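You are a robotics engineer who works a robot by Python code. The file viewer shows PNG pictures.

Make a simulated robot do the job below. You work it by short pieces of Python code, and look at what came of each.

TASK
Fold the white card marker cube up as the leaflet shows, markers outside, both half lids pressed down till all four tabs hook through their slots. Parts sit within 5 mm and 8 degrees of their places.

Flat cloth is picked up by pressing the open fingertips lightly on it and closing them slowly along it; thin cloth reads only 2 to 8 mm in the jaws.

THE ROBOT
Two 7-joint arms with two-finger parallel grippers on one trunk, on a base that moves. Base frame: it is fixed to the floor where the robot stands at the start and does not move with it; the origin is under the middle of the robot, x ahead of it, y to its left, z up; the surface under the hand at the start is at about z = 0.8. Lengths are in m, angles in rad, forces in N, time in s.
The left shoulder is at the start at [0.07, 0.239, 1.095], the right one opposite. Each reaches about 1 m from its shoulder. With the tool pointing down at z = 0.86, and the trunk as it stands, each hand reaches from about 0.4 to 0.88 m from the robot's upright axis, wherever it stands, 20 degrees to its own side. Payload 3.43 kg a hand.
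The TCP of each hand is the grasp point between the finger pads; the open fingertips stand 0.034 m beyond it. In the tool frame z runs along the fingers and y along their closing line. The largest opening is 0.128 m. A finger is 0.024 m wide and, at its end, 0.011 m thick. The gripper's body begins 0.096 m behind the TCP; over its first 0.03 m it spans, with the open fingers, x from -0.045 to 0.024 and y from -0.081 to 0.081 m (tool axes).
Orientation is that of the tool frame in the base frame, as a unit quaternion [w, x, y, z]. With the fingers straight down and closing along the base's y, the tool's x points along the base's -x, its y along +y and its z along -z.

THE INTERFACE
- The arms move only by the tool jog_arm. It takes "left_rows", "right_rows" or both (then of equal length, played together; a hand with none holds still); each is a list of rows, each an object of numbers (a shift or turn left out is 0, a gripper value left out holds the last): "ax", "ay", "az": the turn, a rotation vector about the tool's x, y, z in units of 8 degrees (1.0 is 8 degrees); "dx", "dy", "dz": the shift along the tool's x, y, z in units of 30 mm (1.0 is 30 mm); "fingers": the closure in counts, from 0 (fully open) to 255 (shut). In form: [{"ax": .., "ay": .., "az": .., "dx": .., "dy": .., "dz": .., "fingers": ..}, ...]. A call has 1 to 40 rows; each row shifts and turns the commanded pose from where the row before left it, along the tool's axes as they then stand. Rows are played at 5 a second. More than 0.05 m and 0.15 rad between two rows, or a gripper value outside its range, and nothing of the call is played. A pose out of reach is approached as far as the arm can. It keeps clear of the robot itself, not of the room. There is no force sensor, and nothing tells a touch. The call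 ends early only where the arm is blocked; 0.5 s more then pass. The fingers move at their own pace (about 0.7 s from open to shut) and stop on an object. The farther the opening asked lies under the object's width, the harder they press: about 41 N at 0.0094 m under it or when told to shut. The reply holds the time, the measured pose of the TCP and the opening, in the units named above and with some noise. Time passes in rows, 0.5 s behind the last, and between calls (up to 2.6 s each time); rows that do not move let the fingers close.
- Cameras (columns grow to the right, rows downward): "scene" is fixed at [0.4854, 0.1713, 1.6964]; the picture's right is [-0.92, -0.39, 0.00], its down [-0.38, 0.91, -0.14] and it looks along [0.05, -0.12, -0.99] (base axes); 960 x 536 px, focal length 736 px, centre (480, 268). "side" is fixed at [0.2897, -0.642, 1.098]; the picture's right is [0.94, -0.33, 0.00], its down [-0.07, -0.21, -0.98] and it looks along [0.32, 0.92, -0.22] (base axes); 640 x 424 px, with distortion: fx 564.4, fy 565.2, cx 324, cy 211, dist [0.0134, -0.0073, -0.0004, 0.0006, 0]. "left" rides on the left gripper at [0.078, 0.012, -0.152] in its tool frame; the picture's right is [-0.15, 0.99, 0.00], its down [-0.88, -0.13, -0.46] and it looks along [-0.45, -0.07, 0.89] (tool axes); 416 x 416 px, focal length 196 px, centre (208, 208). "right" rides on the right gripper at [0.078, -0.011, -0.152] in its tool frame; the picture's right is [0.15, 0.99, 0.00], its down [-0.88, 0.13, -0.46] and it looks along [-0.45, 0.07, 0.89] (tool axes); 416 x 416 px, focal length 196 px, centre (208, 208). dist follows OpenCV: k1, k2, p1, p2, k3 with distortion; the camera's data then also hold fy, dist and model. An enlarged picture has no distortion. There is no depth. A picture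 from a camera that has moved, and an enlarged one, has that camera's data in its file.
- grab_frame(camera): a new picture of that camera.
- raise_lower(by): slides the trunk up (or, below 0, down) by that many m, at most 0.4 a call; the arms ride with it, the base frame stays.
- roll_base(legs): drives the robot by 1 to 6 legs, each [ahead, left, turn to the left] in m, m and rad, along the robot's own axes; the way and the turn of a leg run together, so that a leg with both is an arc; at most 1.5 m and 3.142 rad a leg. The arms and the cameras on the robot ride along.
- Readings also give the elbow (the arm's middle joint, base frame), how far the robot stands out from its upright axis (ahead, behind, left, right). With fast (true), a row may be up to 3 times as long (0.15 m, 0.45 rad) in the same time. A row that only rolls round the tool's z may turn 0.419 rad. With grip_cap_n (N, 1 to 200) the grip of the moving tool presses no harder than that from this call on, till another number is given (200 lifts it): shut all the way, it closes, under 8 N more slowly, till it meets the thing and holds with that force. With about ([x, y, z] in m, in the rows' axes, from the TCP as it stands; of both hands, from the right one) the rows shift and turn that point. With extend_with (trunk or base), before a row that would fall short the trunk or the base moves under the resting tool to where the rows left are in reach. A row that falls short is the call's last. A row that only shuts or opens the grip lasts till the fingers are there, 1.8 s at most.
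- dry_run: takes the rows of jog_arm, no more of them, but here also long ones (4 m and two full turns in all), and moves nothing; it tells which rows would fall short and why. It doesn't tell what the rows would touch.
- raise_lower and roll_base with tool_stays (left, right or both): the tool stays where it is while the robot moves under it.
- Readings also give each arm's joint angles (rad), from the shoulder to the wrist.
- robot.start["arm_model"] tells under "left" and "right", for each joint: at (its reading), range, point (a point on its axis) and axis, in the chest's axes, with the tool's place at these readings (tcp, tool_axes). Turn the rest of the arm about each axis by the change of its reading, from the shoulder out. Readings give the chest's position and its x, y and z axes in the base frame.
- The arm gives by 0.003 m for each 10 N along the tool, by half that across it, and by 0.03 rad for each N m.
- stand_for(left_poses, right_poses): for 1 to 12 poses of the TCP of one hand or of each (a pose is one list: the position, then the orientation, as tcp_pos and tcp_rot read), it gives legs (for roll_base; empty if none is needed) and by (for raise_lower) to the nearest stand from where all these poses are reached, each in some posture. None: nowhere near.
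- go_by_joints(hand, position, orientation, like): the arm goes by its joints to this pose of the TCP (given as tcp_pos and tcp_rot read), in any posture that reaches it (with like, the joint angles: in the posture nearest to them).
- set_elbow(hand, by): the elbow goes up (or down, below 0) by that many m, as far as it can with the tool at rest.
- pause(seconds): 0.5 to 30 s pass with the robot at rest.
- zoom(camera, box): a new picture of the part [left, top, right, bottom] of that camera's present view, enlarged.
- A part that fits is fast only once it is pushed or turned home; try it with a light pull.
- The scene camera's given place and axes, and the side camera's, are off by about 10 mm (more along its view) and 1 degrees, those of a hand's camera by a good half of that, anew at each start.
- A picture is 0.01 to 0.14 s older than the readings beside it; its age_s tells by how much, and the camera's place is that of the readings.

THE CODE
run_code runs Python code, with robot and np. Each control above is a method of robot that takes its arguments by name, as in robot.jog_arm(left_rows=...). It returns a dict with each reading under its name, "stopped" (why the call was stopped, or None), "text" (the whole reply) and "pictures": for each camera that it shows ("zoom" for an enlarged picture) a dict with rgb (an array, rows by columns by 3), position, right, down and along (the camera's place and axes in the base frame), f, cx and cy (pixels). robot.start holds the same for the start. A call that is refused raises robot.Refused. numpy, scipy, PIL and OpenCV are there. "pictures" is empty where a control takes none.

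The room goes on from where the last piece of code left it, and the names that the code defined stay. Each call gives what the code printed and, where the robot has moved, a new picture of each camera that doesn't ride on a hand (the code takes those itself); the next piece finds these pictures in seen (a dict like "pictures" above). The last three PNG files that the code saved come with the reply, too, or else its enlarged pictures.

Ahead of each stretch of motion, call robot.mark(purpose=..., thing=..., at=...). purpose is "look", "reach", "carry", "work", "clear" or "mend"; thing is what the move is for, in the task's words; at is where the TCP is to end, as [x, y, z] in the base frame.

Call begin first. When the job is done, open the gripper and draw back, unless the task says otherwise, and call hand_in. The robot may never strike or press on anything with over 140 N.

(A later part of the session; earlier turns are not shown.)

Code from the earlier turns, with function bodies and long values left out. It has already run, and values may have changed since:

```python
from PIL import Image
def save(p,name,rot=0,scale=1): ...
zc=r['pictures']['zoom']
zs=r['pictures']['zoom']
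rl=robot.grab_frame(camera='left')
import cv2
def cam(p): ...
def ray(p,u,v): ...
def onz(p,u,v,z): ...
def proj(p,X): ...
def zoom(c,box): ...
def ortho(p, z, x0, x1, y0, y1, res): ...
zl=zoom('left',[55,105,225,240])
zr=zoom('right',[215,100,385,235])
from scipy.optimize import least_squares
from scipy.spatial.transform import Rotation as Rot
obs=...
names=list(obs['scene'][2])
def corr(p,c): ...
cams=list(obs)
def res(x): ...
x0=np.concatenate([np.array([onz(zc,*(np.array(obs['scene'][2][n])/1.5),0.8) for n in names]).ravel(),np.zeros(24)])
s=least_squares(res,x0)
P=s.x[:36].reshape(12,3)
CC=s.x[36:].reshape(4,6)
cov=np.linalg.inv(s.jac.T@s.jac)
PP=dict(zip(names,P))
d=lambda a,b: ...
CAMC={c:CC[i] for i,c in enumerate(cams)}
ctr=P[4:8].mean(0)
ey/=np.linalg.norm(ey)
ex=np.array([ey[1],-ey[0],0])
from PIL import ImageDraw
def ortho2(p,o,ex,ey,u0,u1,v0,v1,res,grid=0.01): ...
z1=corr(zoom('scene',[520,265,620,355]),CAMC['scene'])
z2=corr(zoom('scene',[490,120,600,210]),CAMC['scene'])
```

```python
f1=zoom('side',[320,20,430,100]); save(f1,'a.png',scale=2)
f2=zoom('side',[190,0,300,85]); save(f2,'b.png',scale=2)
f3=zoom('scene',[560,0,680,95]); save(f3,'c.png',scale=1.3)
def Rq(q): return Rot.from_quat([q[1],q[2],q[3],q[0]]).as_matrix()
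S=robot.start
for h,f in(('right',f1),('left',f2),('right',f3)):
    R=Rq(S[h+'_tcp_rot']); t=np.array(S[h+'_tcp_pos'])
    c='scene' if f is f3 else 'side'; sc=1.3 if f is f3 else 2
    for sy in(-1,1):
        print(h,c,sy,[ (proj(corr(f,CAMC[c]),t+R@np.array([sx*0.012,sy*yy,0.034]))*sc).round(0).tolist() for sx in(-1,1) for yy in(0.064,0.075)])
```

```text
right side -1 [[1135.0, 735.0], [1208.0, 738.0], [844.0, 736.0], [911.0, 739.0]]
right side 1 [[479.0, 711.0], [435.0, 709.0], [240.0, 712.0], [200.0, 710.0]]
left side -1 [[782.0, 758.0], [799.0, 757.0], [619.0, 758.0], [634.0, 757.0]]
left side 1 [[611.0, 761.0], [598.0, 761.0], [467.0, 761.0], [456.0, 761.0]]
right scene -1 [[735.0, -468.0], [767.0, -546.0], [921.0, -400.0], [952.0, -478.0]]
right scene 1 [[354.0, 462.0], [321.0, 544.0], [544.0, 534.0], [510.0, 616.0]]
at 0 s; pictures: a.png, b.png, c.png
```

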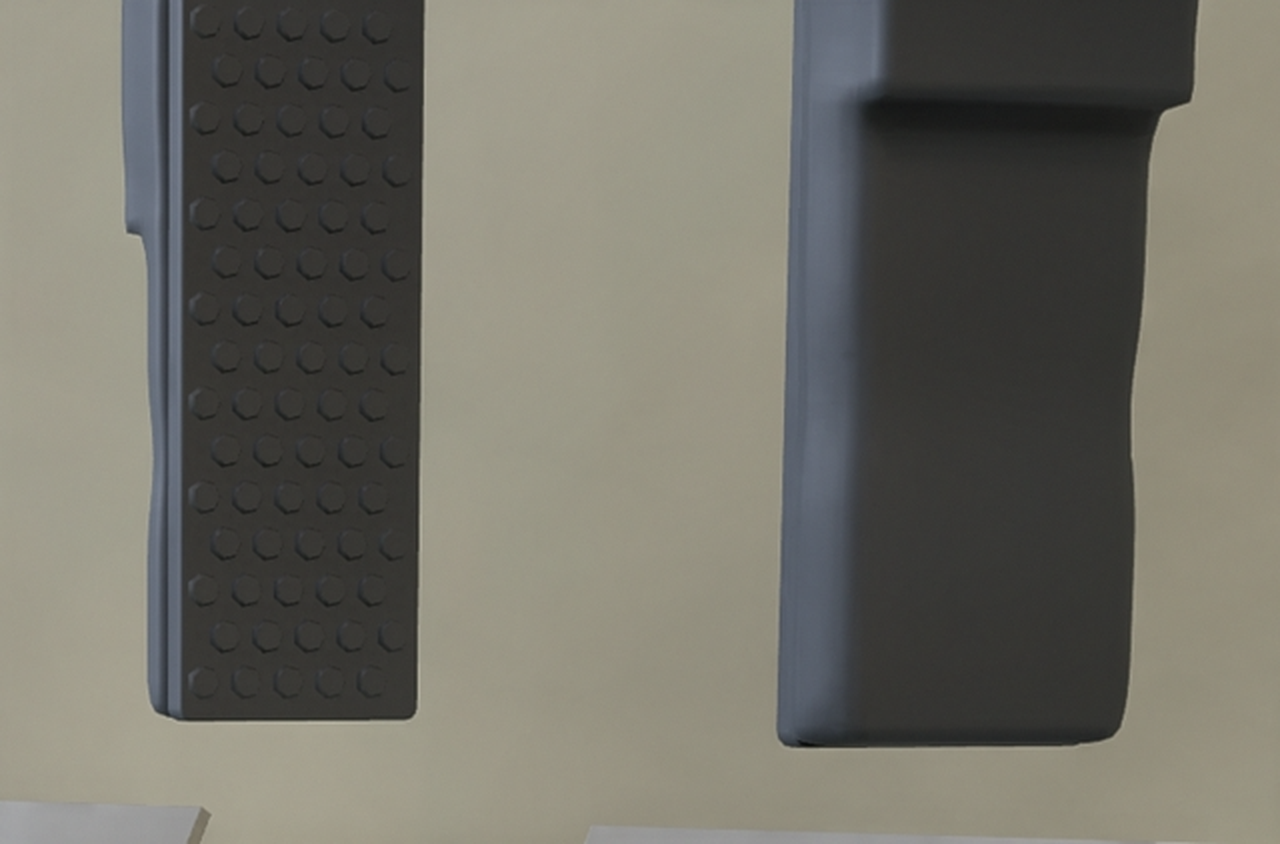

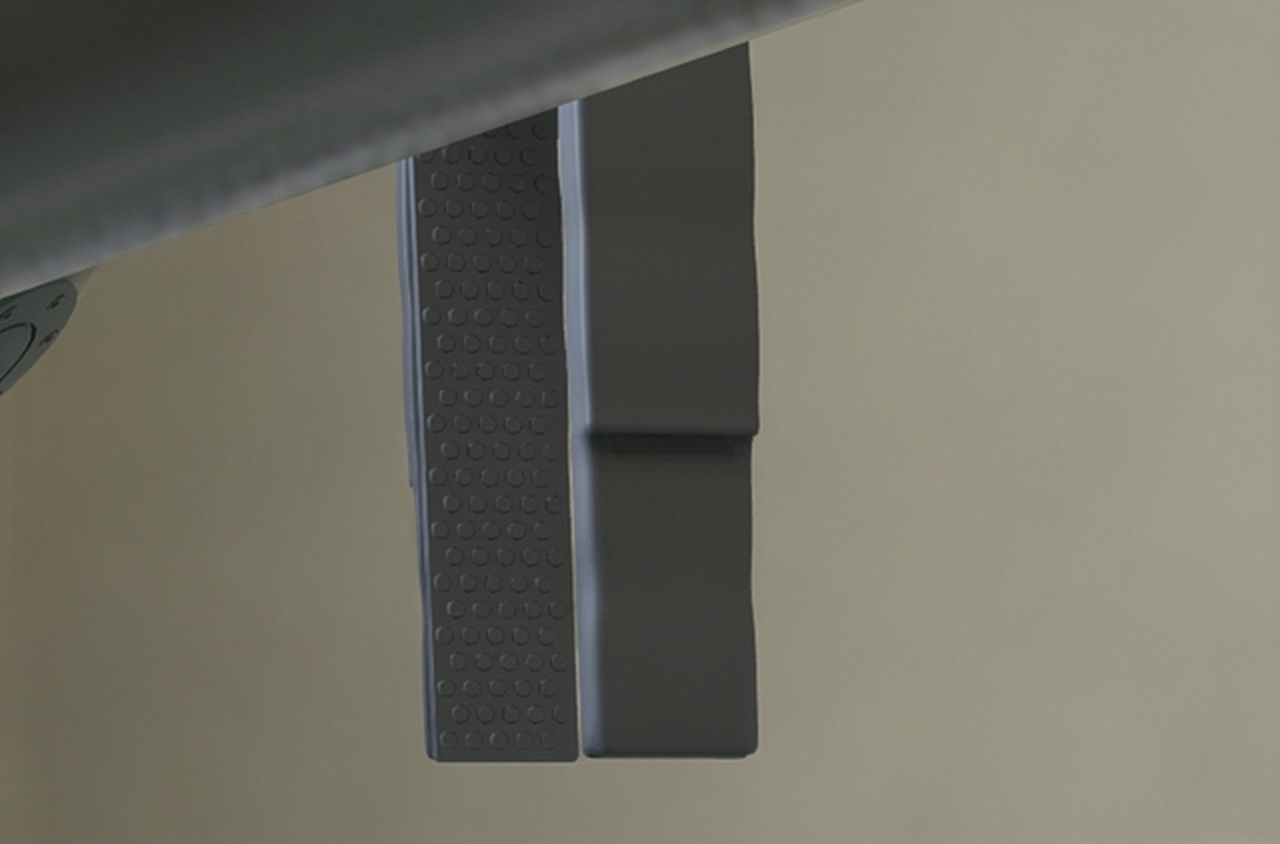

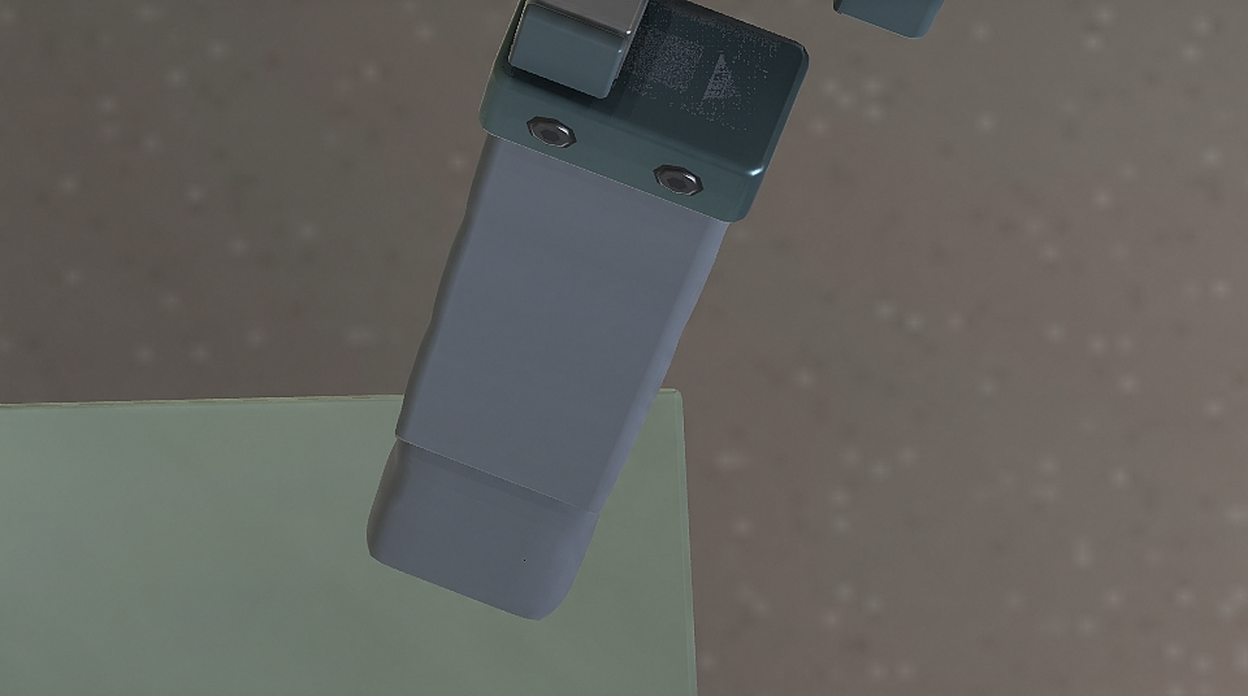

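```python
def zoomr(c,box):
    r=robot.zoom(camera=c,box=[int(b) for b in box]); p=dict(r['pictures']['zoom']); p['cam']=c; p['r']={k:v for k,v in r.items() if k not in('pictures','text')}; return p
hl1=zoomr('left',[110,160,180,230]); hl2=zoomr('left',[245,140,315,210]); hr1=zoomr('right',[100,145,170,215]); hr2=zoomr('right',[245,165,315,235])
print(hl1['r'])
Image.fromarray(np.hstack([hl1['rgb'],hl2['rgb']])).resize((1664,832),Image.LANCZOS).save('a.png')
Image.fromarray(np.hstack([hr1['rgb'],hr2['rgb']])).resize((1664,832),Image.LANCZOS).save('b.png')
for h,f,sy in(('left',hl1,-1),('left',hl2,1),('right',hr1,-1),('right',hr2,1)):
    R=Rq(S[h+'_tcp_rot']); t=np.array(S[h+'_tcp_pos'])
    print(h,sy,f['position'],[ (proj(f,t+R@np.array([sx*0.012,sy*0.064,0.034]))*2).round(0).tolist() for sx in(1,-1)])
```

```text
{'stopped': None, '5.94 times; it has an f, cx and cy of its own': ''}
left -1 [0.3803 0.2647 1.2902] [[404.0, 366.0], [483.0, 610.0]]
left 1 [0.3803 0.2647 1.2902] [[309.0, 387.0], [310.0, 654.0]]
right -1 [ 0.4166 -0.1802  1.2779] [[530.0, 336.0], [529.0, 602.0]]
right 1 [ 0.4166 -0.1802  1.2779] [[318.0, 313.0], [239.0, 557.0]]
at 0 s; pictures: a.png, b.png
```

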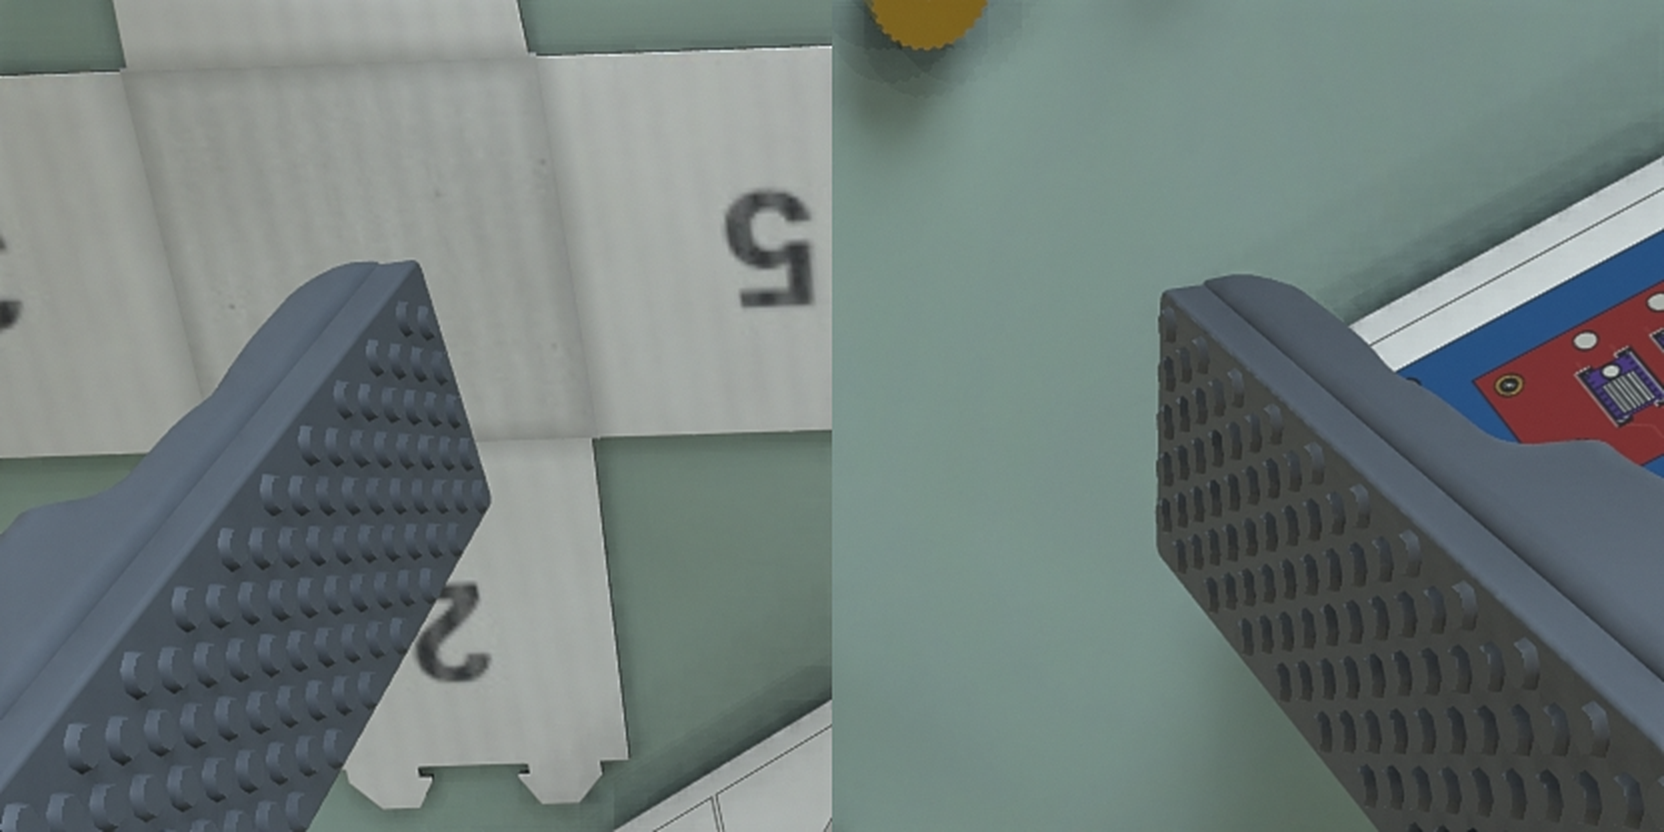

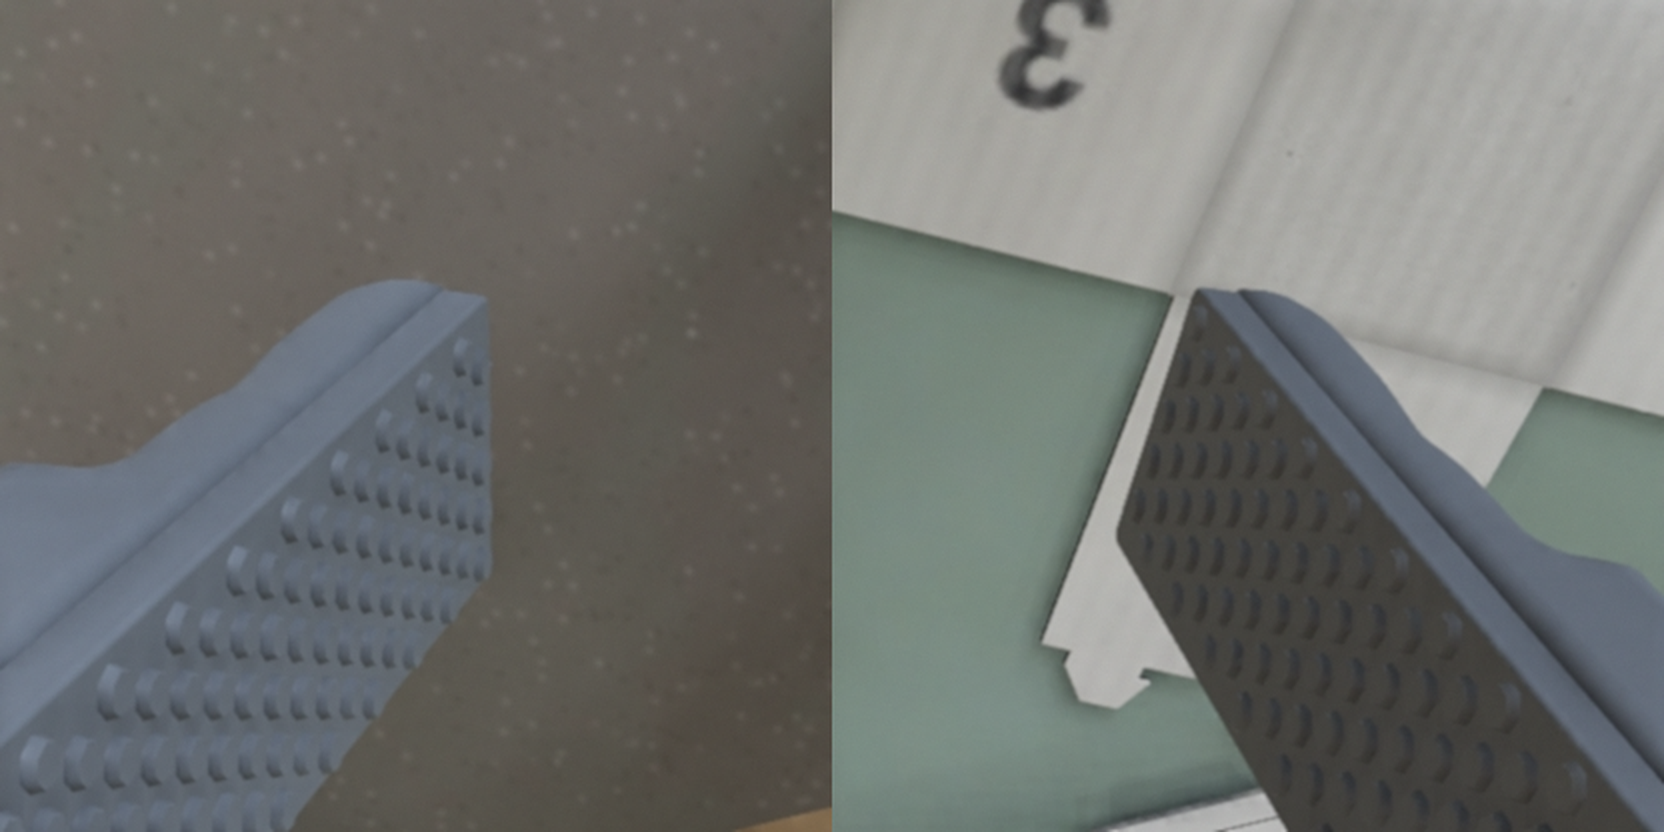

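```python
MOUNT={}
def camframe(p):
    return np.stack([np.array(p['right']),np.array(p['down']),np.array(p['along'])],1)
def corrc(p,c):
    # correction given in the camera's own axes
    F=camframe(p); q=dict(p); q['position']=np.array(p['position'])+F@c[:3]
    F2=F@Rot.from_rotvec(c[3:6]).as_matrix()
    q['right'],q['down'],q['along']=F2.T
    return q
def pose(r,h): return np.array(r[h+'_tcp_pos']),Rq(r[h+'_tcp_rot'])
OB=[]  # (camera, picture, uv, kind, data, sigma)
for c,(p,s_,o) in obs.items():
    for n,uv in o.items(): OB.append((c,p,np.array(uv)/s_,'card',n,0.6))
def addtip(c,p,s_,uv,h,r,sx,sy,outer=False,sig=2.0):
    t,R=pose(r,h); OB.append((c,p,np.array(uv)/s_,'tip',(t,R,sx,sy,r[h+'_width']/2+(0.0105 if outer else 0)),sig))
addtip('left',hl1,2,(418,259),'left',S,1,-1);addtip('left',hl1,2,(492,501),'left',S,-1,-1)
addtip('left',hl2,2,(331,290),'left',S,1,1);addtip('left',hl2,2,(325,549),'left',S,-1,1)
addtip('right',hr1,2,(487,297),'right',S,1,-1);addtip('right',hr1,2,(491,575),'right',S,-1,-1)
addtip('right',hr2,2,(365,289),'right',S,1,1);addtip('right',hr2,2,(283,537),'right',S,-1,1)
addtip('side',f1,2,(417,719),'right',S,-1,1,sig=3);addtip('side',f1,2,(182,719),'right',S,1,1,sig=3);addtip('side',f1,2,(779,745),'right',S,1,-1,sig=3)
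addtip('side',f2,2,(578,761),'left',S,-1,1);addtip('side',f2,2,(434,761),'left',S,1,1);addtip('side',f2,2,(584,757),'left',S,1,-1)
addtip('scene',f3,1.3,(365,553),'right',S,-1,1,True,5);addtip('scene',f3,1.3,(547,622),'right',S,1,1,True,5)
def cardpts(sh):
    lw,ll,bw,bl,wl,ww=sh
    return dict(A=(-lw,-ll),B=(lw,-ll),C=(-lw,ll),D=(lw,ll),b3n=(-bw,-bl),b3f=(bw,-bl),b5n=(-bw,bl),b5f=(bw,bl),w3n=(-wl,-ww),w5n=(-wl,ww),w3f=(wl,-ww),w5f=(wl,ww))
def res2(x):
    C=dict(zip(cams,x[:24].reshape(4,6))); cp=x[24:28]; sh=x[28:34]; dy=x[34]; dz=x[35]
    Rz=Rot.from_rotvec([0,0,cp[3]]).as_matrix(); pts=cardpts(sh); r=[]
    for c,p,uv,kind,dat,sig in OB:
        if kind=='card': X=cp[:3]+Rz@np.array([*pts[dat],0])
        else:
            t,R,sx,sy,w=dat; X=t+R@np.array([sx*0.012,sy*(w+dy),0.034+dz])
        r+=list((proj(corrc(p,C[c]),X)-uv)/sig)
    for i,c in enumerate(cams):
        sg=(0.008,0.012) if i<2 else (0.004,0.007)
        r+=list(C[c][:3]/sg[0])+list(C[c][3:]/sg[1])
    r+=[dy/0.001,dz/0.0005]
    return np.array(r)
x0=np.concatenate([np.zeros(24),ctr,[-0.103],[0.0568,0.1754,0.045,0.0436,0.133,0.039],[0,0]])
def solve():
    global s,CAL,CP,x0
    s=least_squares(res2,x0,x_scale=0.001); x0=s.x
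    CAL=dict(zip(cams,s.x[:24].reshape(4,6))); CP=s.x[24:28]
    sd=np.sqrt(np.diag(np.linalg.inv(s.jac.T@s.jac)))
    print('cost',s.cost,len(s.fun)); print(s.x[:24].reshape(4,6).round(4)); print('card',CP.round(4),sd[24:28].round(4)); print(s.x[28:].round(4))
solve()
print(s.fun[:2*len(OB)].reshape(-1,2).round(1)[-16:])
```

```text
cost 33.74966509089298 146
[[-0.0027  0.0013 -0.0077  0.0045 -0.0085  0.0065]
 [-0.0001 -0.0046  0.0005 -0.0092 -0.009  -0.0004]
 [-0.0032  0.006  -0.0026 -0.0163  0.0096 -0.0064]
 [ 0.0007  0.0016  0.0085  0.0002 -0.0048  0.0001]]
card [ 0.5411  0.0613  0.803  -0.1019] [0.0005 0.0005 0.001  0.0012]
[0.0567 0.1753 0.0453 0.0437 0.1332 0.039  0.0008 0.    ]
[[-0.3 -0.5]
 [ 0.3  0.5]
 [-0.3 -1.1]
 [ 0.1  1. ]
 [ 0.1 -0.2]
 [-0.1  0.3]
 [ 0.2 -0.9]
 [-0.3  1.2]
 [ 0.6 -0.5]
 [-0.2 -0.4]
 [-0.2 -0.1]
 [ 0.2  0.3]
 [ 0.1  0.3]
 [-0.2  0.7]
 [-0.7  0. ]
 [ 0.5  0.6]]
at 0 s; pictures: none, as the robot has not moved
```

```python
def C_(p,c=None): return corrc(p,CAL[c or p['cam']])
def tri(lst):
    A=np.zeros((3,3)); b=np.zeros(3)
    for p,uv in lst:
        d=ray(p,*uv); M=np.eye(3)-np.outer(d,d); A+=M; b+=M@p['position']
    X=np.linalg.solve(A,b); return X
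O=np.array([CP[0],CP[1],0.8005]); YAW=CP[3]
def RC(): return Rot.from_rotvec([0,0,YAW]).as_matrix()
def W(u,v,z): return O+RC()@np.array([u,v,z])*0.001
def Wi(X): return (RC().T@(np.array(X)-O))*1000
sc=C_(S['pictures']['scene'],'scene'); sd=C_(S['pictures']['side'],'side'); 
for n,a,b in(('TL',(143,468),(369,96)),('TR',(143,7),(602,105)),('BL',(367,434),(314,246)),('BR',(355,97),(537,310))):
    print(n,Wi(tri([(sc,a),(sd,b)])).round(0))
print('spacer top',Wi(tri([(C_(zc,'scene'),(477/1.5,563/1.5)),(C_(zs,'side'),(748/2,113/2))])).round(1))
pl=C_(rl['pictures']['left'],'left')
for uv in((467,278),(505,276),(553,248),(468,186),(523,149)): print(Wi(onz(pl,uv[0]/2,uv[1]/2,0.81)).round(0))
R0=np.diag([-1.,1,-1])
def Rx(a): return Rot.from_rotvec([np.radians(a),0,0]).as_matrix()
def Ry(a): return Rot.from_rotvec([0,np.radians(a),0]).as_matrix()
def Rz(a): return Rot.from_rotvec([0,0,np.radians(a)]).as_matrix()
def quat(R): q=Rot.from_matrix(R).as_quat(); return [q[3],q[0],q[1],q[2]]
CMD={h:pose(S,h) for h in('left','right')}
def torows(start,poses,fing=None):
    t,R=start; rows=[]
    for i,(t2,R2) in enumerate(poses):
        d=R.T@(t2-t)/0.03; a=Rot.from_matrix(R.T@R2).as_rotvec()/np.radians(8)
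        row=dict(dx=float(d[0]),dy=float(d[1]),dz=float(d[2]),ax=float(a[0]),ay=float(a[1]),az=float(a[2]))
        if fing is not None:
            f=fing[i] if hasattr(fing,'__len__') else fing
            if f is not None: row['fingers']=float(f)
        rows.append(row); t,R=t2,R2
    return rows
def lerp(a,b,s):
    return (a[0]+(b[0]-a[0])*s, a[1]@Rot.from_rotvec(Rot.from_matrix(a[1].T@b[1]).as_rotvec()*s).as_matrix())
def seg(a,b,n=None,dl=0.03,da=0.12,ease=False):
    if n is None:
        k=1.5 if ease else 1
        n=int(max(1,np.ceil(k*np.linalg.norm(b[0]-a[0])/dl),np.ceil(k*Rot.from_matrix(a[1].T@b[1]).magnitude()/da)))
    ss=np.arange(1,n+1)/n
    if ease: ss=ss*ss*(3-2*ss)
    return [lerp(a,b,x) for x in ss]
def cnt(w): return float(np.clip(255*(1-w/128.),0,255))
def at(pt,Rc,tp=(0,0,34)):
    # pose that puts tool point tp (mm) at card point pt (mm), with card-frame orientation Rc
    R=RC()@Rc; return (W(*pt)-R@np.array(tp)*0.001,R)
RH=Rx(-55)@Rz(90)@R0
print(RH.round(2))
hold=at((0,36,2.5),RH,(-12,0,34)); print(hold[0])
near=at((-125,0,0),R0)
print(robot.dry_run(left_rows=torows(CMD['left'],seg(CMD['left'],hold)))['text'])
print(robot.dry_run(right_rows=torows(CMD['right'],seg(CMD['right'],near)))['text'])
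```

```text
TL [151. 315. 270.]
TR [374. -38. 265.]
BL [ 26. 240.   5.]
BR [ 246. -119.    8.]
spacer top [ 59.7 123.4  22.9]
[-101.  242.   10.]
[-102.  287.   10.]
[-131.  340.   10.]
[-196.  241.   10.]
[-227.  296.   10.]
[[-0.   -1.    0.  ]
 [-0.57  0.   -0.82]
 [ 0.82 -0.   -0.57]]
[0.54688644 0.11798884 0.83233142]
every row is in reach
every row is in reach
at 0 s; pictures: scene, side
```

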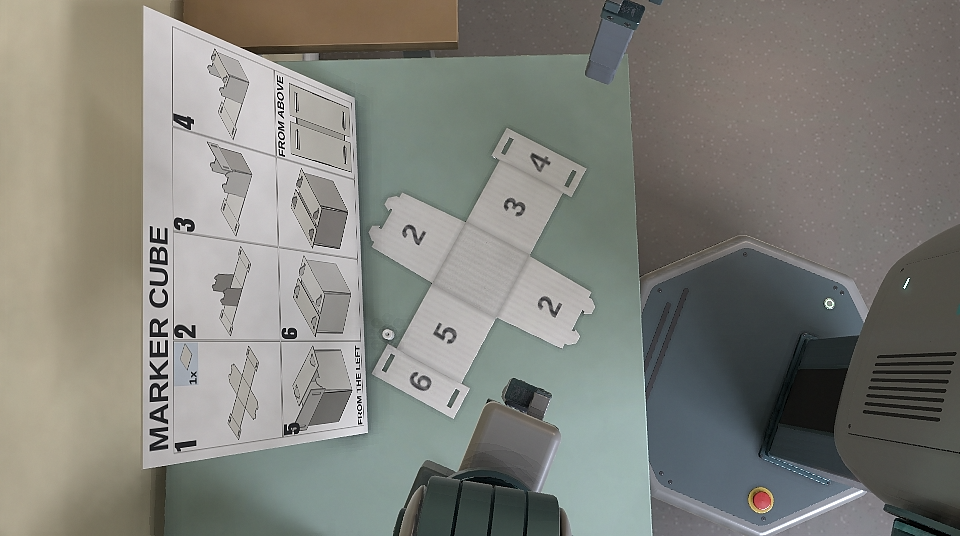

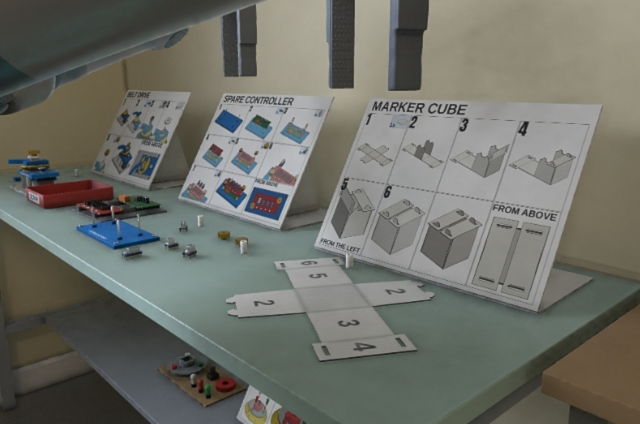

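```python
LAST={}
def rep(r,hs=('left','right')):
    for h in hs:
        t,R=pose(r,h); tc,Rc=CMD[h]
        print(h,'tip',Wi(t+R@np.array([0,0,0.034])).round(1),'err(mm)',(RC().T@(t-tc)*1000).round(1),'rot err(deg)',np.degrees(RC().T@Rot.from_matrix(R@Rc.T).as_rotvec()).round(2),'w',round(r[h+'_width']*1000,1),'q',r[h+'_joint angles'])
def go(left=None,right=None,lf=None,rf=None,dry=False,quiet=False,**kw):
    global LAST
    a={}
    n=max(len(left or []),len(right or []))
    def padf(f,m):
        if f is None or not hasattr(f,'__len__'): return f
        return list(f)+[f[-1]]*(m-len(f))
    if left: left=left+[left[-1]]*(n-len(left)); a['left_rows']=torows(CMD['left'],left,padf(lf,n))
    if right: right=right+[right[-1]]*(n-len(right)); a['right_rows']=torows(CMD['right'],right,padf(rf,n))
    if dry: print(n,'rows:',robot.dry_run(**a)['text']); return
    r=robot.jog_arm(**a,**kw)
    if left: CMD['left']=left[-1]
    if right: CMD['right']=right[-1]
    LAST=r
    if r['stopped']: print('STOPPED',r['stopped'],r['text'])
    if not quiet: print('t',r['time_s']); rep(r)
    return r
def mark(p,thing,ps): robot.mark(purpose=p,thing=thing,at=[float(x) for x in ps[0]])
hov=at((0,36,22),RH,(-12,0,34)); rh=at((-150,-6,45),R0)
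L=seg(CMD['left'],hov,ease=True); Rr=seg(CMD['right'],rh,n=len(L),ease=True)
go(L,Rr,dry=True)
mark('reach','base of the card marker cube',hov)
r=go(L,Rr,lf=cnt(24),rf=cnt(100))
print(r['text']); print(r['pictures'].keys())
```

```text
22 rows: every row is in reach
t 5.8
left tip [-1.4 29.1 32.7] err(mm) [-1.3 -0.   0.9] rot err(deg) [ 0.09  0.01 -0.29] w 24.3 q [1.321, 0.93, -1.513, 1.881, -0.951, 0.843, -1.077]
right tip [-150.3   -8.    46.3] err(mm) [-0.5 -2.   1.3] rot err(deg) [ 0.01 -0.23  0.22] w 99.9 q [1.733, 0.098, -1.66, 2.11, -1.478, 1.428, -1.044]
time_s: 5.8
left_tcp_pos: [0.5456, 0.1181, 0.8527]
left_tcp_rot: [-0.343, -0.593, 0.66, -0.308]
left_width: 0.0243
left_joint angles: [1.321, 0.93, -1.513, 1.881, -0.951, 0.843, -1.077]
left_elbow: [0.3428, 0.563, 1.0296]
right_tcp_pos: [0.3906, 0.0687, 0.8808]
right_tcp_rot: [0.002, 0.049, 0.999, 0.0]
right_width: 0.0999
right_joint angles: [1.733, 0.098, -1.66, 2.11, -1.478, 1.428, -1.044]
right_elbow: [0.4945, -0.2467, 1.164]
left joints allow a turn about the tool's z of: [2.094, -5.061]
right joints allow a turn about the tool's z of: [4.538, -1.92]
trunk travel left (down, up): [-0.575, 0.365]
robot x, y, heading: [0.0017, -0.0027, 0.001]
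stands out: [0.629, 0.299, 0.639, 0.321]
chest position: [0.0046, 0.0017, 1.0972]
chest axes: [[1.0, 0.0, -0.004], [0.0, 1.0, -0.0014], [0.004, 0.0014, 1.0]]
dict_keys([])
at 6 s; pictures: scene, side
```

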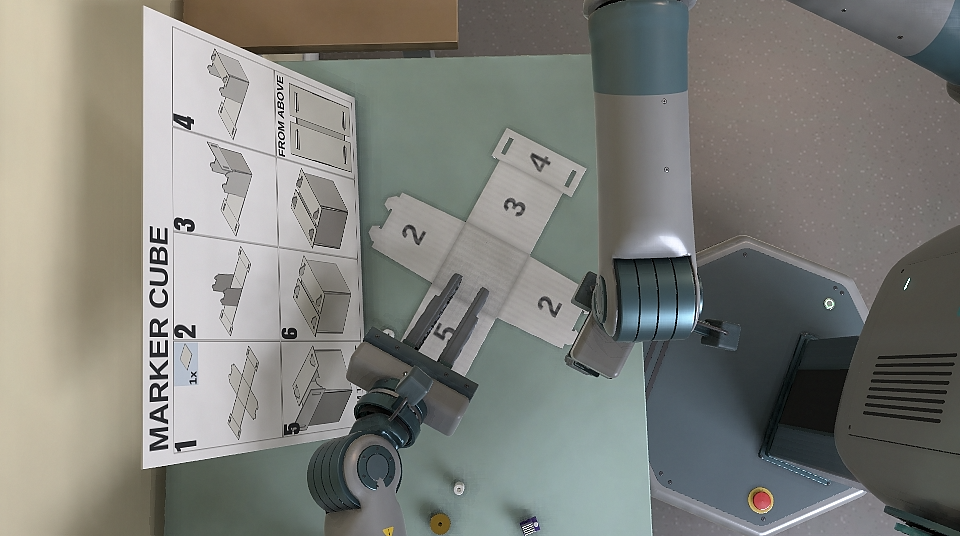

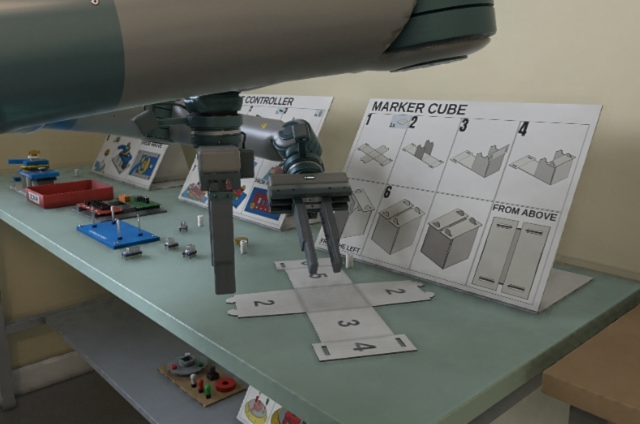

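```python
for h in('left','right'):
    ps=[robot.grab_frame(camera=h) for i in range(4)]
    print(ps[0]['text'])
    for p in ps: p=p['pictures'][h]; print(p['position'],p['along'],p['right'])
    save(p,h+'.png',scale=2.5)
g1=zoomr('side',[195,235,385,330]); save(g1,'c.png',scale=2); r1=LAST
```

```text
taken
[0.5431 0.1975 1.0031] [ 0.0162 -0.4738 -0.8805] [-0.9744  0.1903 -0.1203]
[0.5431 0.1975 1.0031] [ 0.0162 -0.4738 -0.8805] [-0.9744  0.1903 -0.1203]
[0.5431 0.1975 1.0031] [ 0.0162 -0.4738 -0.8805] [-0.9744  0.1903 -0.1203]
[0.5431 0.1975 1.0031] [ 0.0162 -0.4738 -0.8805] [-0.9744  0.1903 -0.1203]
taken
[0.3127 0.0653 1.031 ] [ 0.459   0.023  -0.8881] [-4.880e-02  9.988e-01  7.000e-04]
[0.3127 0.0653 1.031 ] [ 0.459   0.023  -0.8881] [-4.880e-02  9.988e-01  7.000e-04]
[0.3127 0.0653 1.031 ] [ 0.459   0.023  -0.8881] [-4.880e-02  9.988e-01  7.000e-04]
[0.3127 0.0653 1.031 ] [ 0.459   0.023  -0.8881] [-4.880e-02  9.988e-01  7.000e-04]
at 6 s; pictures: left.png, right.png, c.png
```

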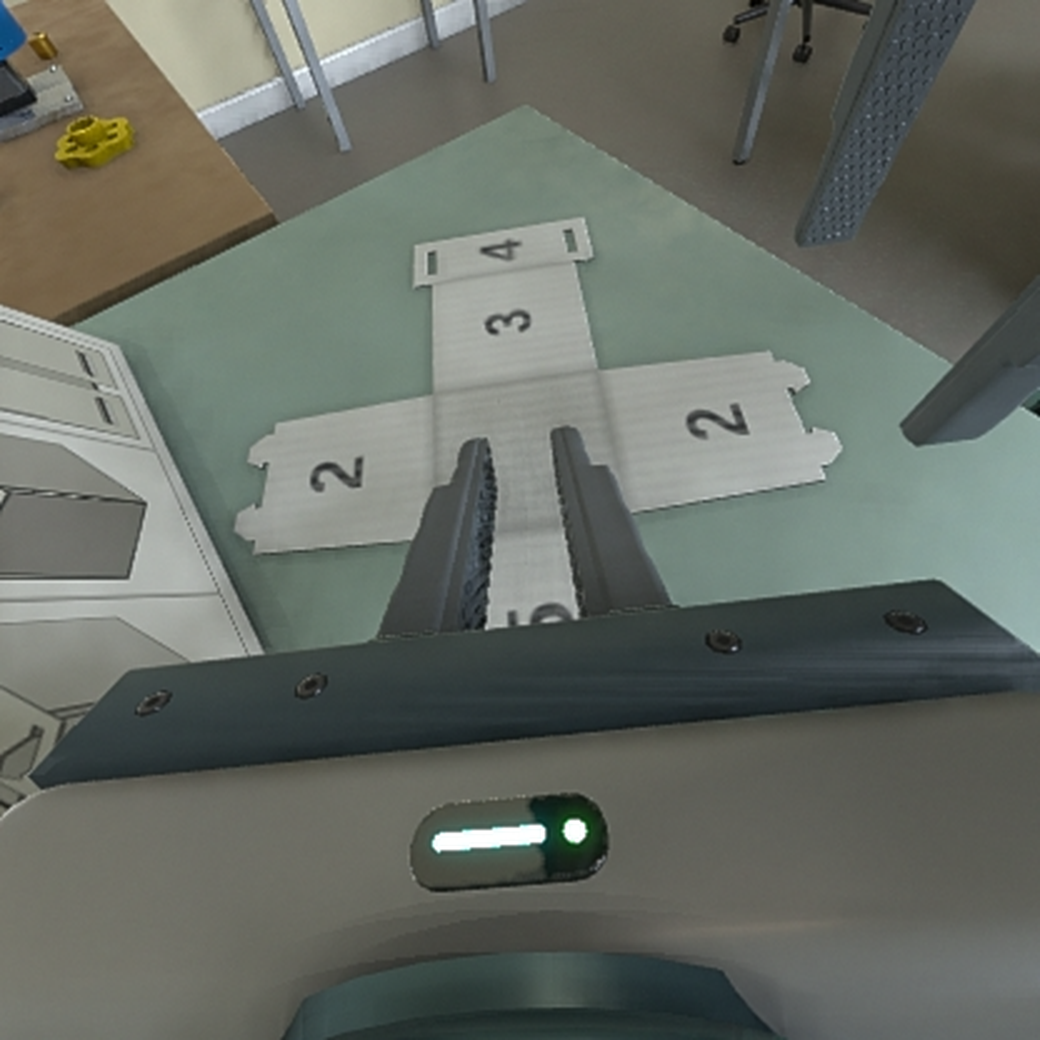

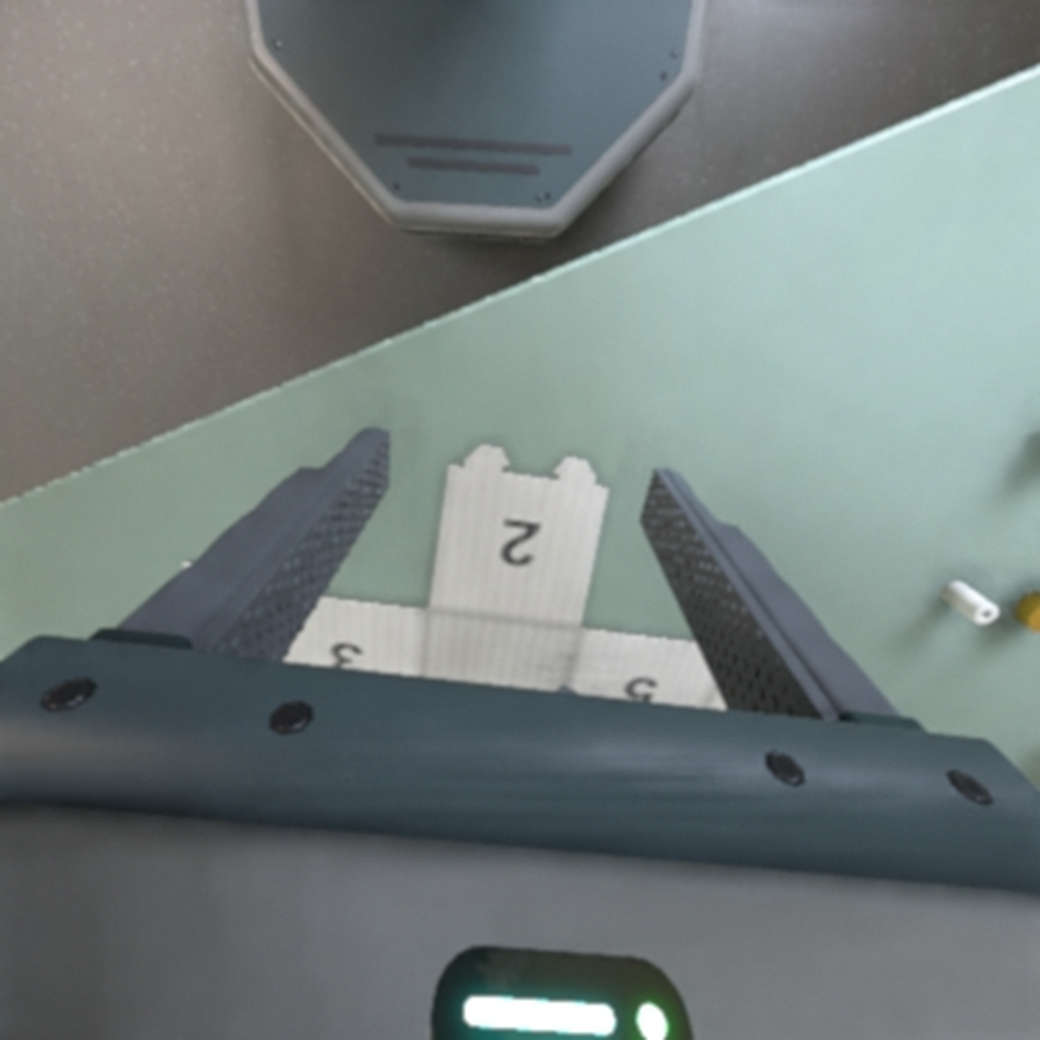

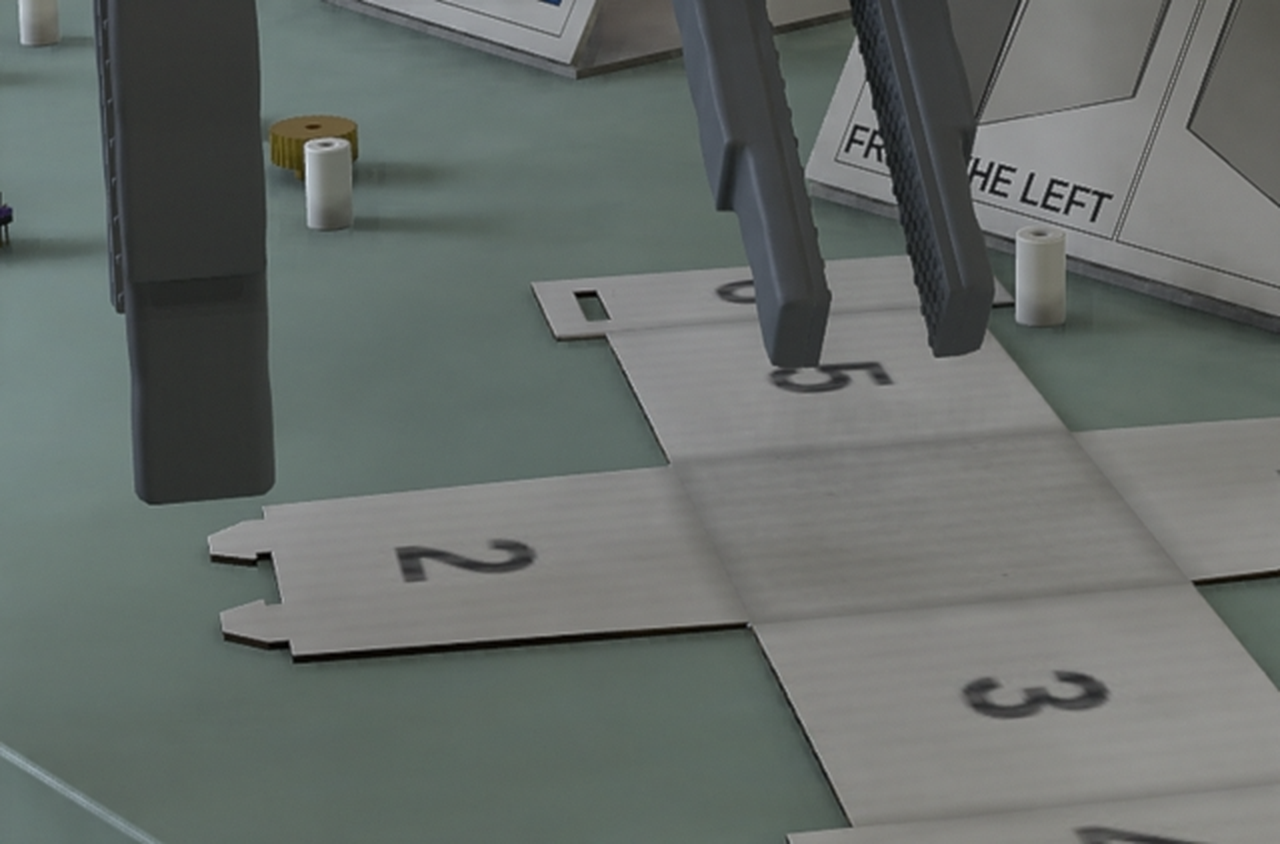

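```python
pl=robot.grab_frame(camera='left')['pictures']['left']; pr=robot.grab_frame(camera='right')['pictures']['right']
for n,uv in dict(A=(585,218),B=(414,244),b3n=(599,369),b3f=(434,395),w3n=(772,351),w5n=(826,479),w3f=(276,421),w5f=(254,554)).items(): OB.append(('left',pl,np.array(uv)/2.5,'card',n,0.5))
for n,uv in dict(w3n=(447,464),w5n=(608,489),b3n=(428,606),b5n=(585,628)).items(): OB.append(('right',pr,np.array(uv)/2.5,'card',n,0.5))
addtip('side',g1,2,(138,503),'right',r1,1,-1,True,1.5);addtip('side',g1,2,(274,495),'right',r1,-1,-1,True,1.5)
addtip('side',g1,2,(820,366),'left',r1,-1,1,False,1.5);addtip('side',g1,2,(935,358),'left',r1,-1,-1,False,1.5)
solve(); print(s.fun[:2*len(OB)].reshape(-1,2).round(1)[-16:])
```

```text
cost 56.56154778505109 178
[[-0.0041  0.0021 -0.0081  0.0058 -0.0065  0.0071]
 [-0.0007 -0.0043 -0.002  -0.0098 -0.0083  0.0001]
 [-0.0031  0.0063 -0.0024 -0.015   0.0088 -0.0062]
 [ 0.0011  0.0019  0.0086  0.0021 -0.007  -0.0003]]
card [ 0.5409  0.0607  0.802  -0.1026] [0.0002 0.0003 0.0003 0.0011]
[0.0568 0.1755 0.0454 0.0439 0.1334 0.0392 0.0008 0.    ]
[[-0.4 -0.8]
 [ 0.7  0.8]
 [ 0.5  0.2]
 [-0.8 -1.1]
 [-1.1  0.3]
 [ 0.8  0.2]
 [ 0.4  1.7]
 [-0.2 -0.4]
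 [ 2.3  0.3]
 [ 0.2 -1.8]
 [ 0.4  1.8]
 [-3.1 -0.8]
 [ 0.5  0.9]
 [-0.1 -0.4]
 [-1.1  1.7]
 [-0.8  1.4]]
at 6 s; pictures: none, as the robot has not moved
```

```python
O=np.array([CP[0],CP[1],0.8000]); YAW=CP[3]
p1=at((1,36,5),RH,(-12,0,34)); p2=at((1,36,-0.8),RH,(-12,0,34))
mark('reach','base of the card marker cube',p2)
r=go(seg(CMD['left'],p1,n=2)+seg(p1,p2,n=3))
p3=at((-27,30,-0.8),RH,(-12,0,34))
mark('carry','card marker cube, slid clear of the leaflet and spacer',p3)
r=go(seg(p2,p3,n=6,ease=True))
```

```text
t 7.3
left tip [-0.7 29.2 11.4] err(mm) [-1.6  0.2  2.3] rot err(deg) [-0.16 -0.11 -0.28] w 24.3 q [1.278, 0.92, -1.515, 1.862, -0.96, 0.827, -1.114]
right tip [-150.1   -7.7   46.5] err(mm) [-0.4 -2.3  1. ] rot err(deg) [ 0.01 -0.23  0.22] w 99.9 q [1.731, 0.099, -1.662, 2.11, -1.478, 1.428, -1.045]
t 8.8
left tip [-27.7  22.9  12.2] err(mm) [-0.6 -0.1  3.1] rot err(deg) [-0.12 -0.14 -0.18] w 24.3 q [1.272, 0.956, -1.531, 1.957, -1.007, 0.777, -1.058]
right tip [-150.    -7.9   46.3] err(mm) [-0.3 -2.5  0.8] rot err(deg) [ 0.01 -0.23  0.22] w 99.9 q [1.731, 0.099, -1.662, 2.11, -1.478, 1.428, -1.045]
at 9 s; pictures: scene, side
```

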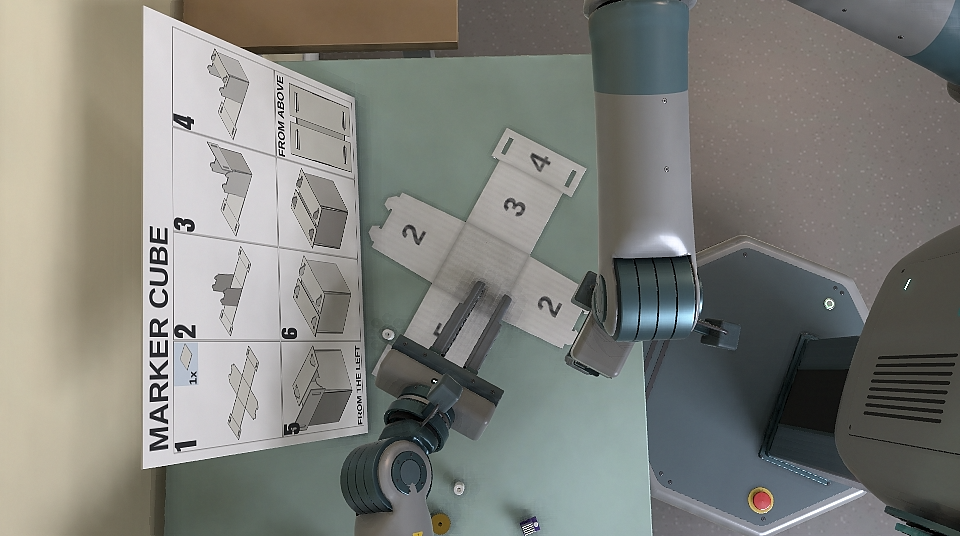

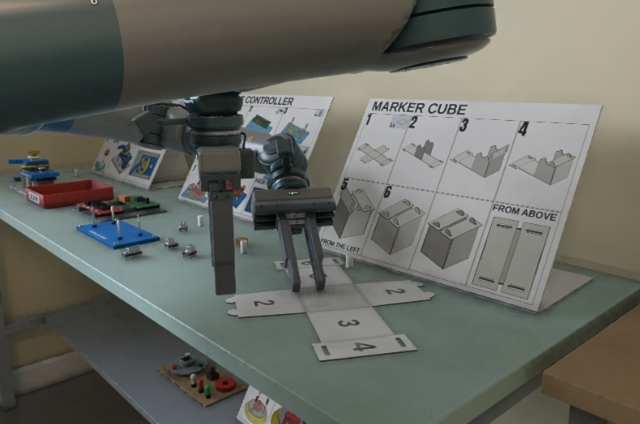

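```python
g=zoomr('side',[260,255,360,320]); save(g,'a.png',scale=2)
t,R=pose(LAST,'left'); gc=C_(g)
for sy in(-1,1):
    X=t+R@np.array([-0.012,sy*0.0125,0.034]); print(Wi(X).round(1),(proj(gc,X)*2).round(0))
z=zoomr('scene',[350,110,620,430])
ortho2(C_(z),W(0,0,2),RC()[:,0],RC()[:,1],-0.2,0.2,-0.2,0.2,0.0004,0.02).save('b.png')
```

```text
[-15.1  29.8   2.3] [725. 457.]
[-40.1  29.8   2.3] [509. 476.]
at 9 s; pictures: a.png, b.png
```

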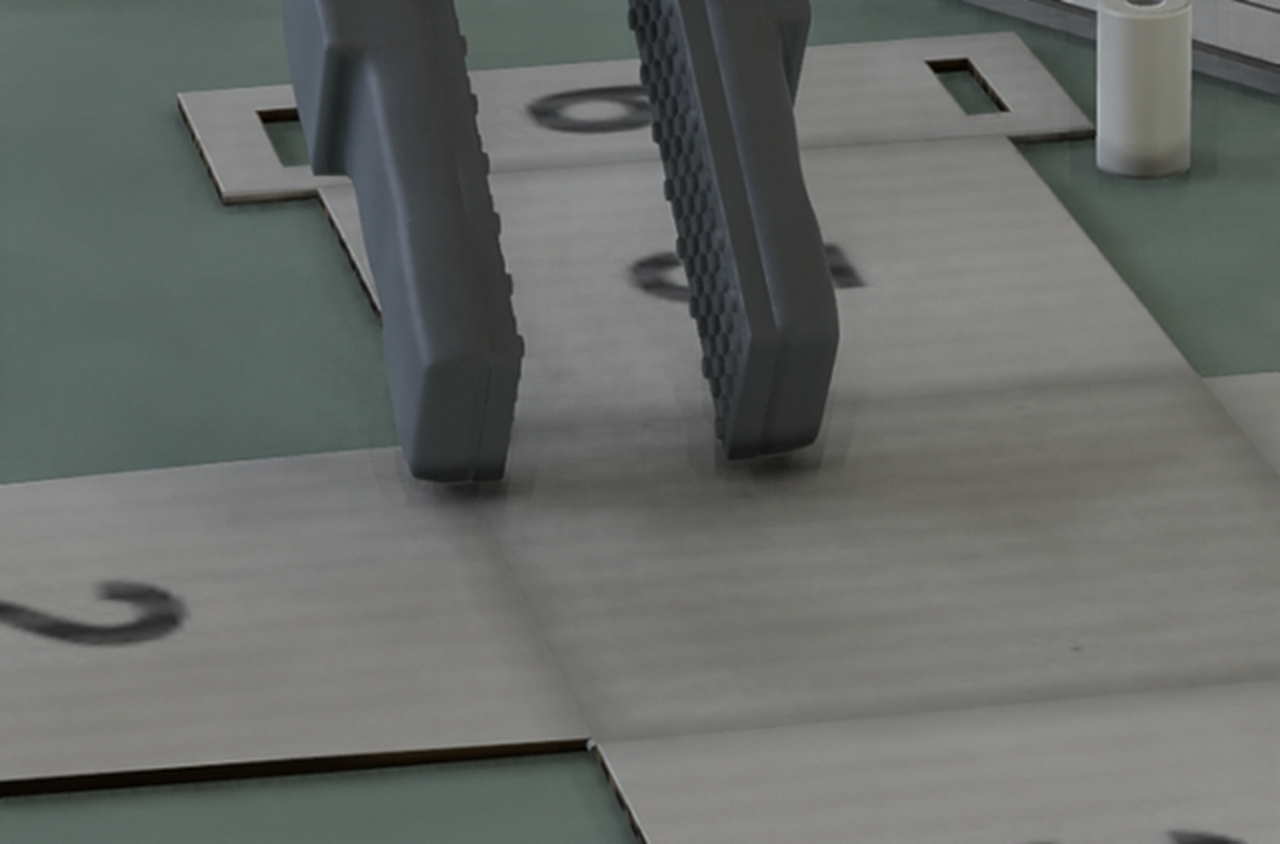

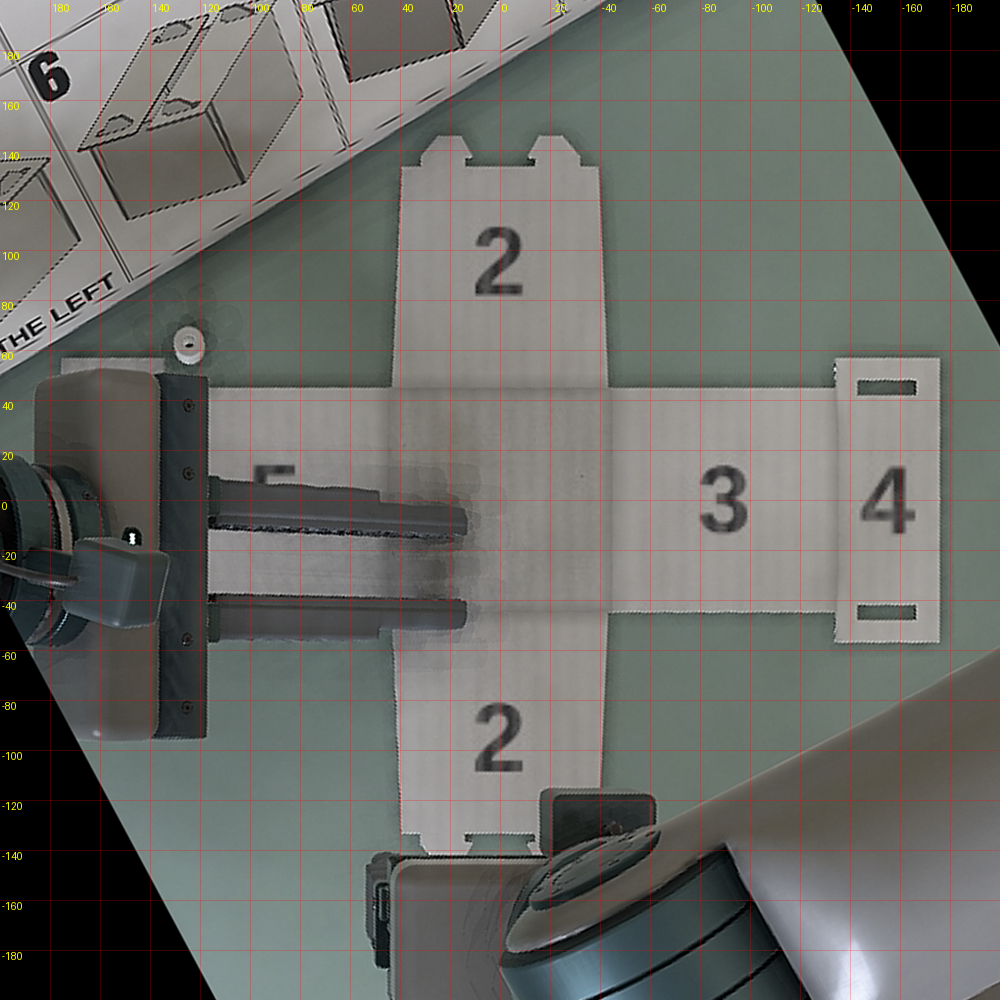

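```python
a=at((-27,31,4),RH,(-12,0,34)); b=at((0,36,4),RH,(-12,0,34)); c=at((0,36,-2.8),RH,(-12,0,34))
L=[a]+seg(a,b,n=3)+seg(b,c,n=3)
rp=at((-122.7,2.3,4),Rz(-0.22)@Ry(0.23)@R0)
Rr=seg(CMD['right'],rp,n=7,ease=True)
mark('reach','base and near wall 2 of the marker cube',rp)
r=go(L,Rr)
g=zoomr('side',[215,265,345,345]); save(g,'a.png',scale=2)
p=zoomr('right',[130,150,290,270]); save(p,'b.png',scale=2)
```

```text
t 10.6
left tip [ 0.6 27.9 11.8] err(mm) [ 0.7 -1.1  4.7] rot err(deg) [-0.22 -0.18 -0.24] w 24.3 q [1.288, 0.923, -1.527, 1.864, -0.949, 0.82, -1.121]
right tip [-122.     1.4    2.6] err(mm) [ 0.5 -0.8 -1.4] rot err(deg) [-0.11 -0.35  0.03] w 99.9 q [1.665, 0.099, -1.721, 2.028, -1.552, 1.405, -1.115]
at 11 s; pictures: scene, side, a.png, b.png
```

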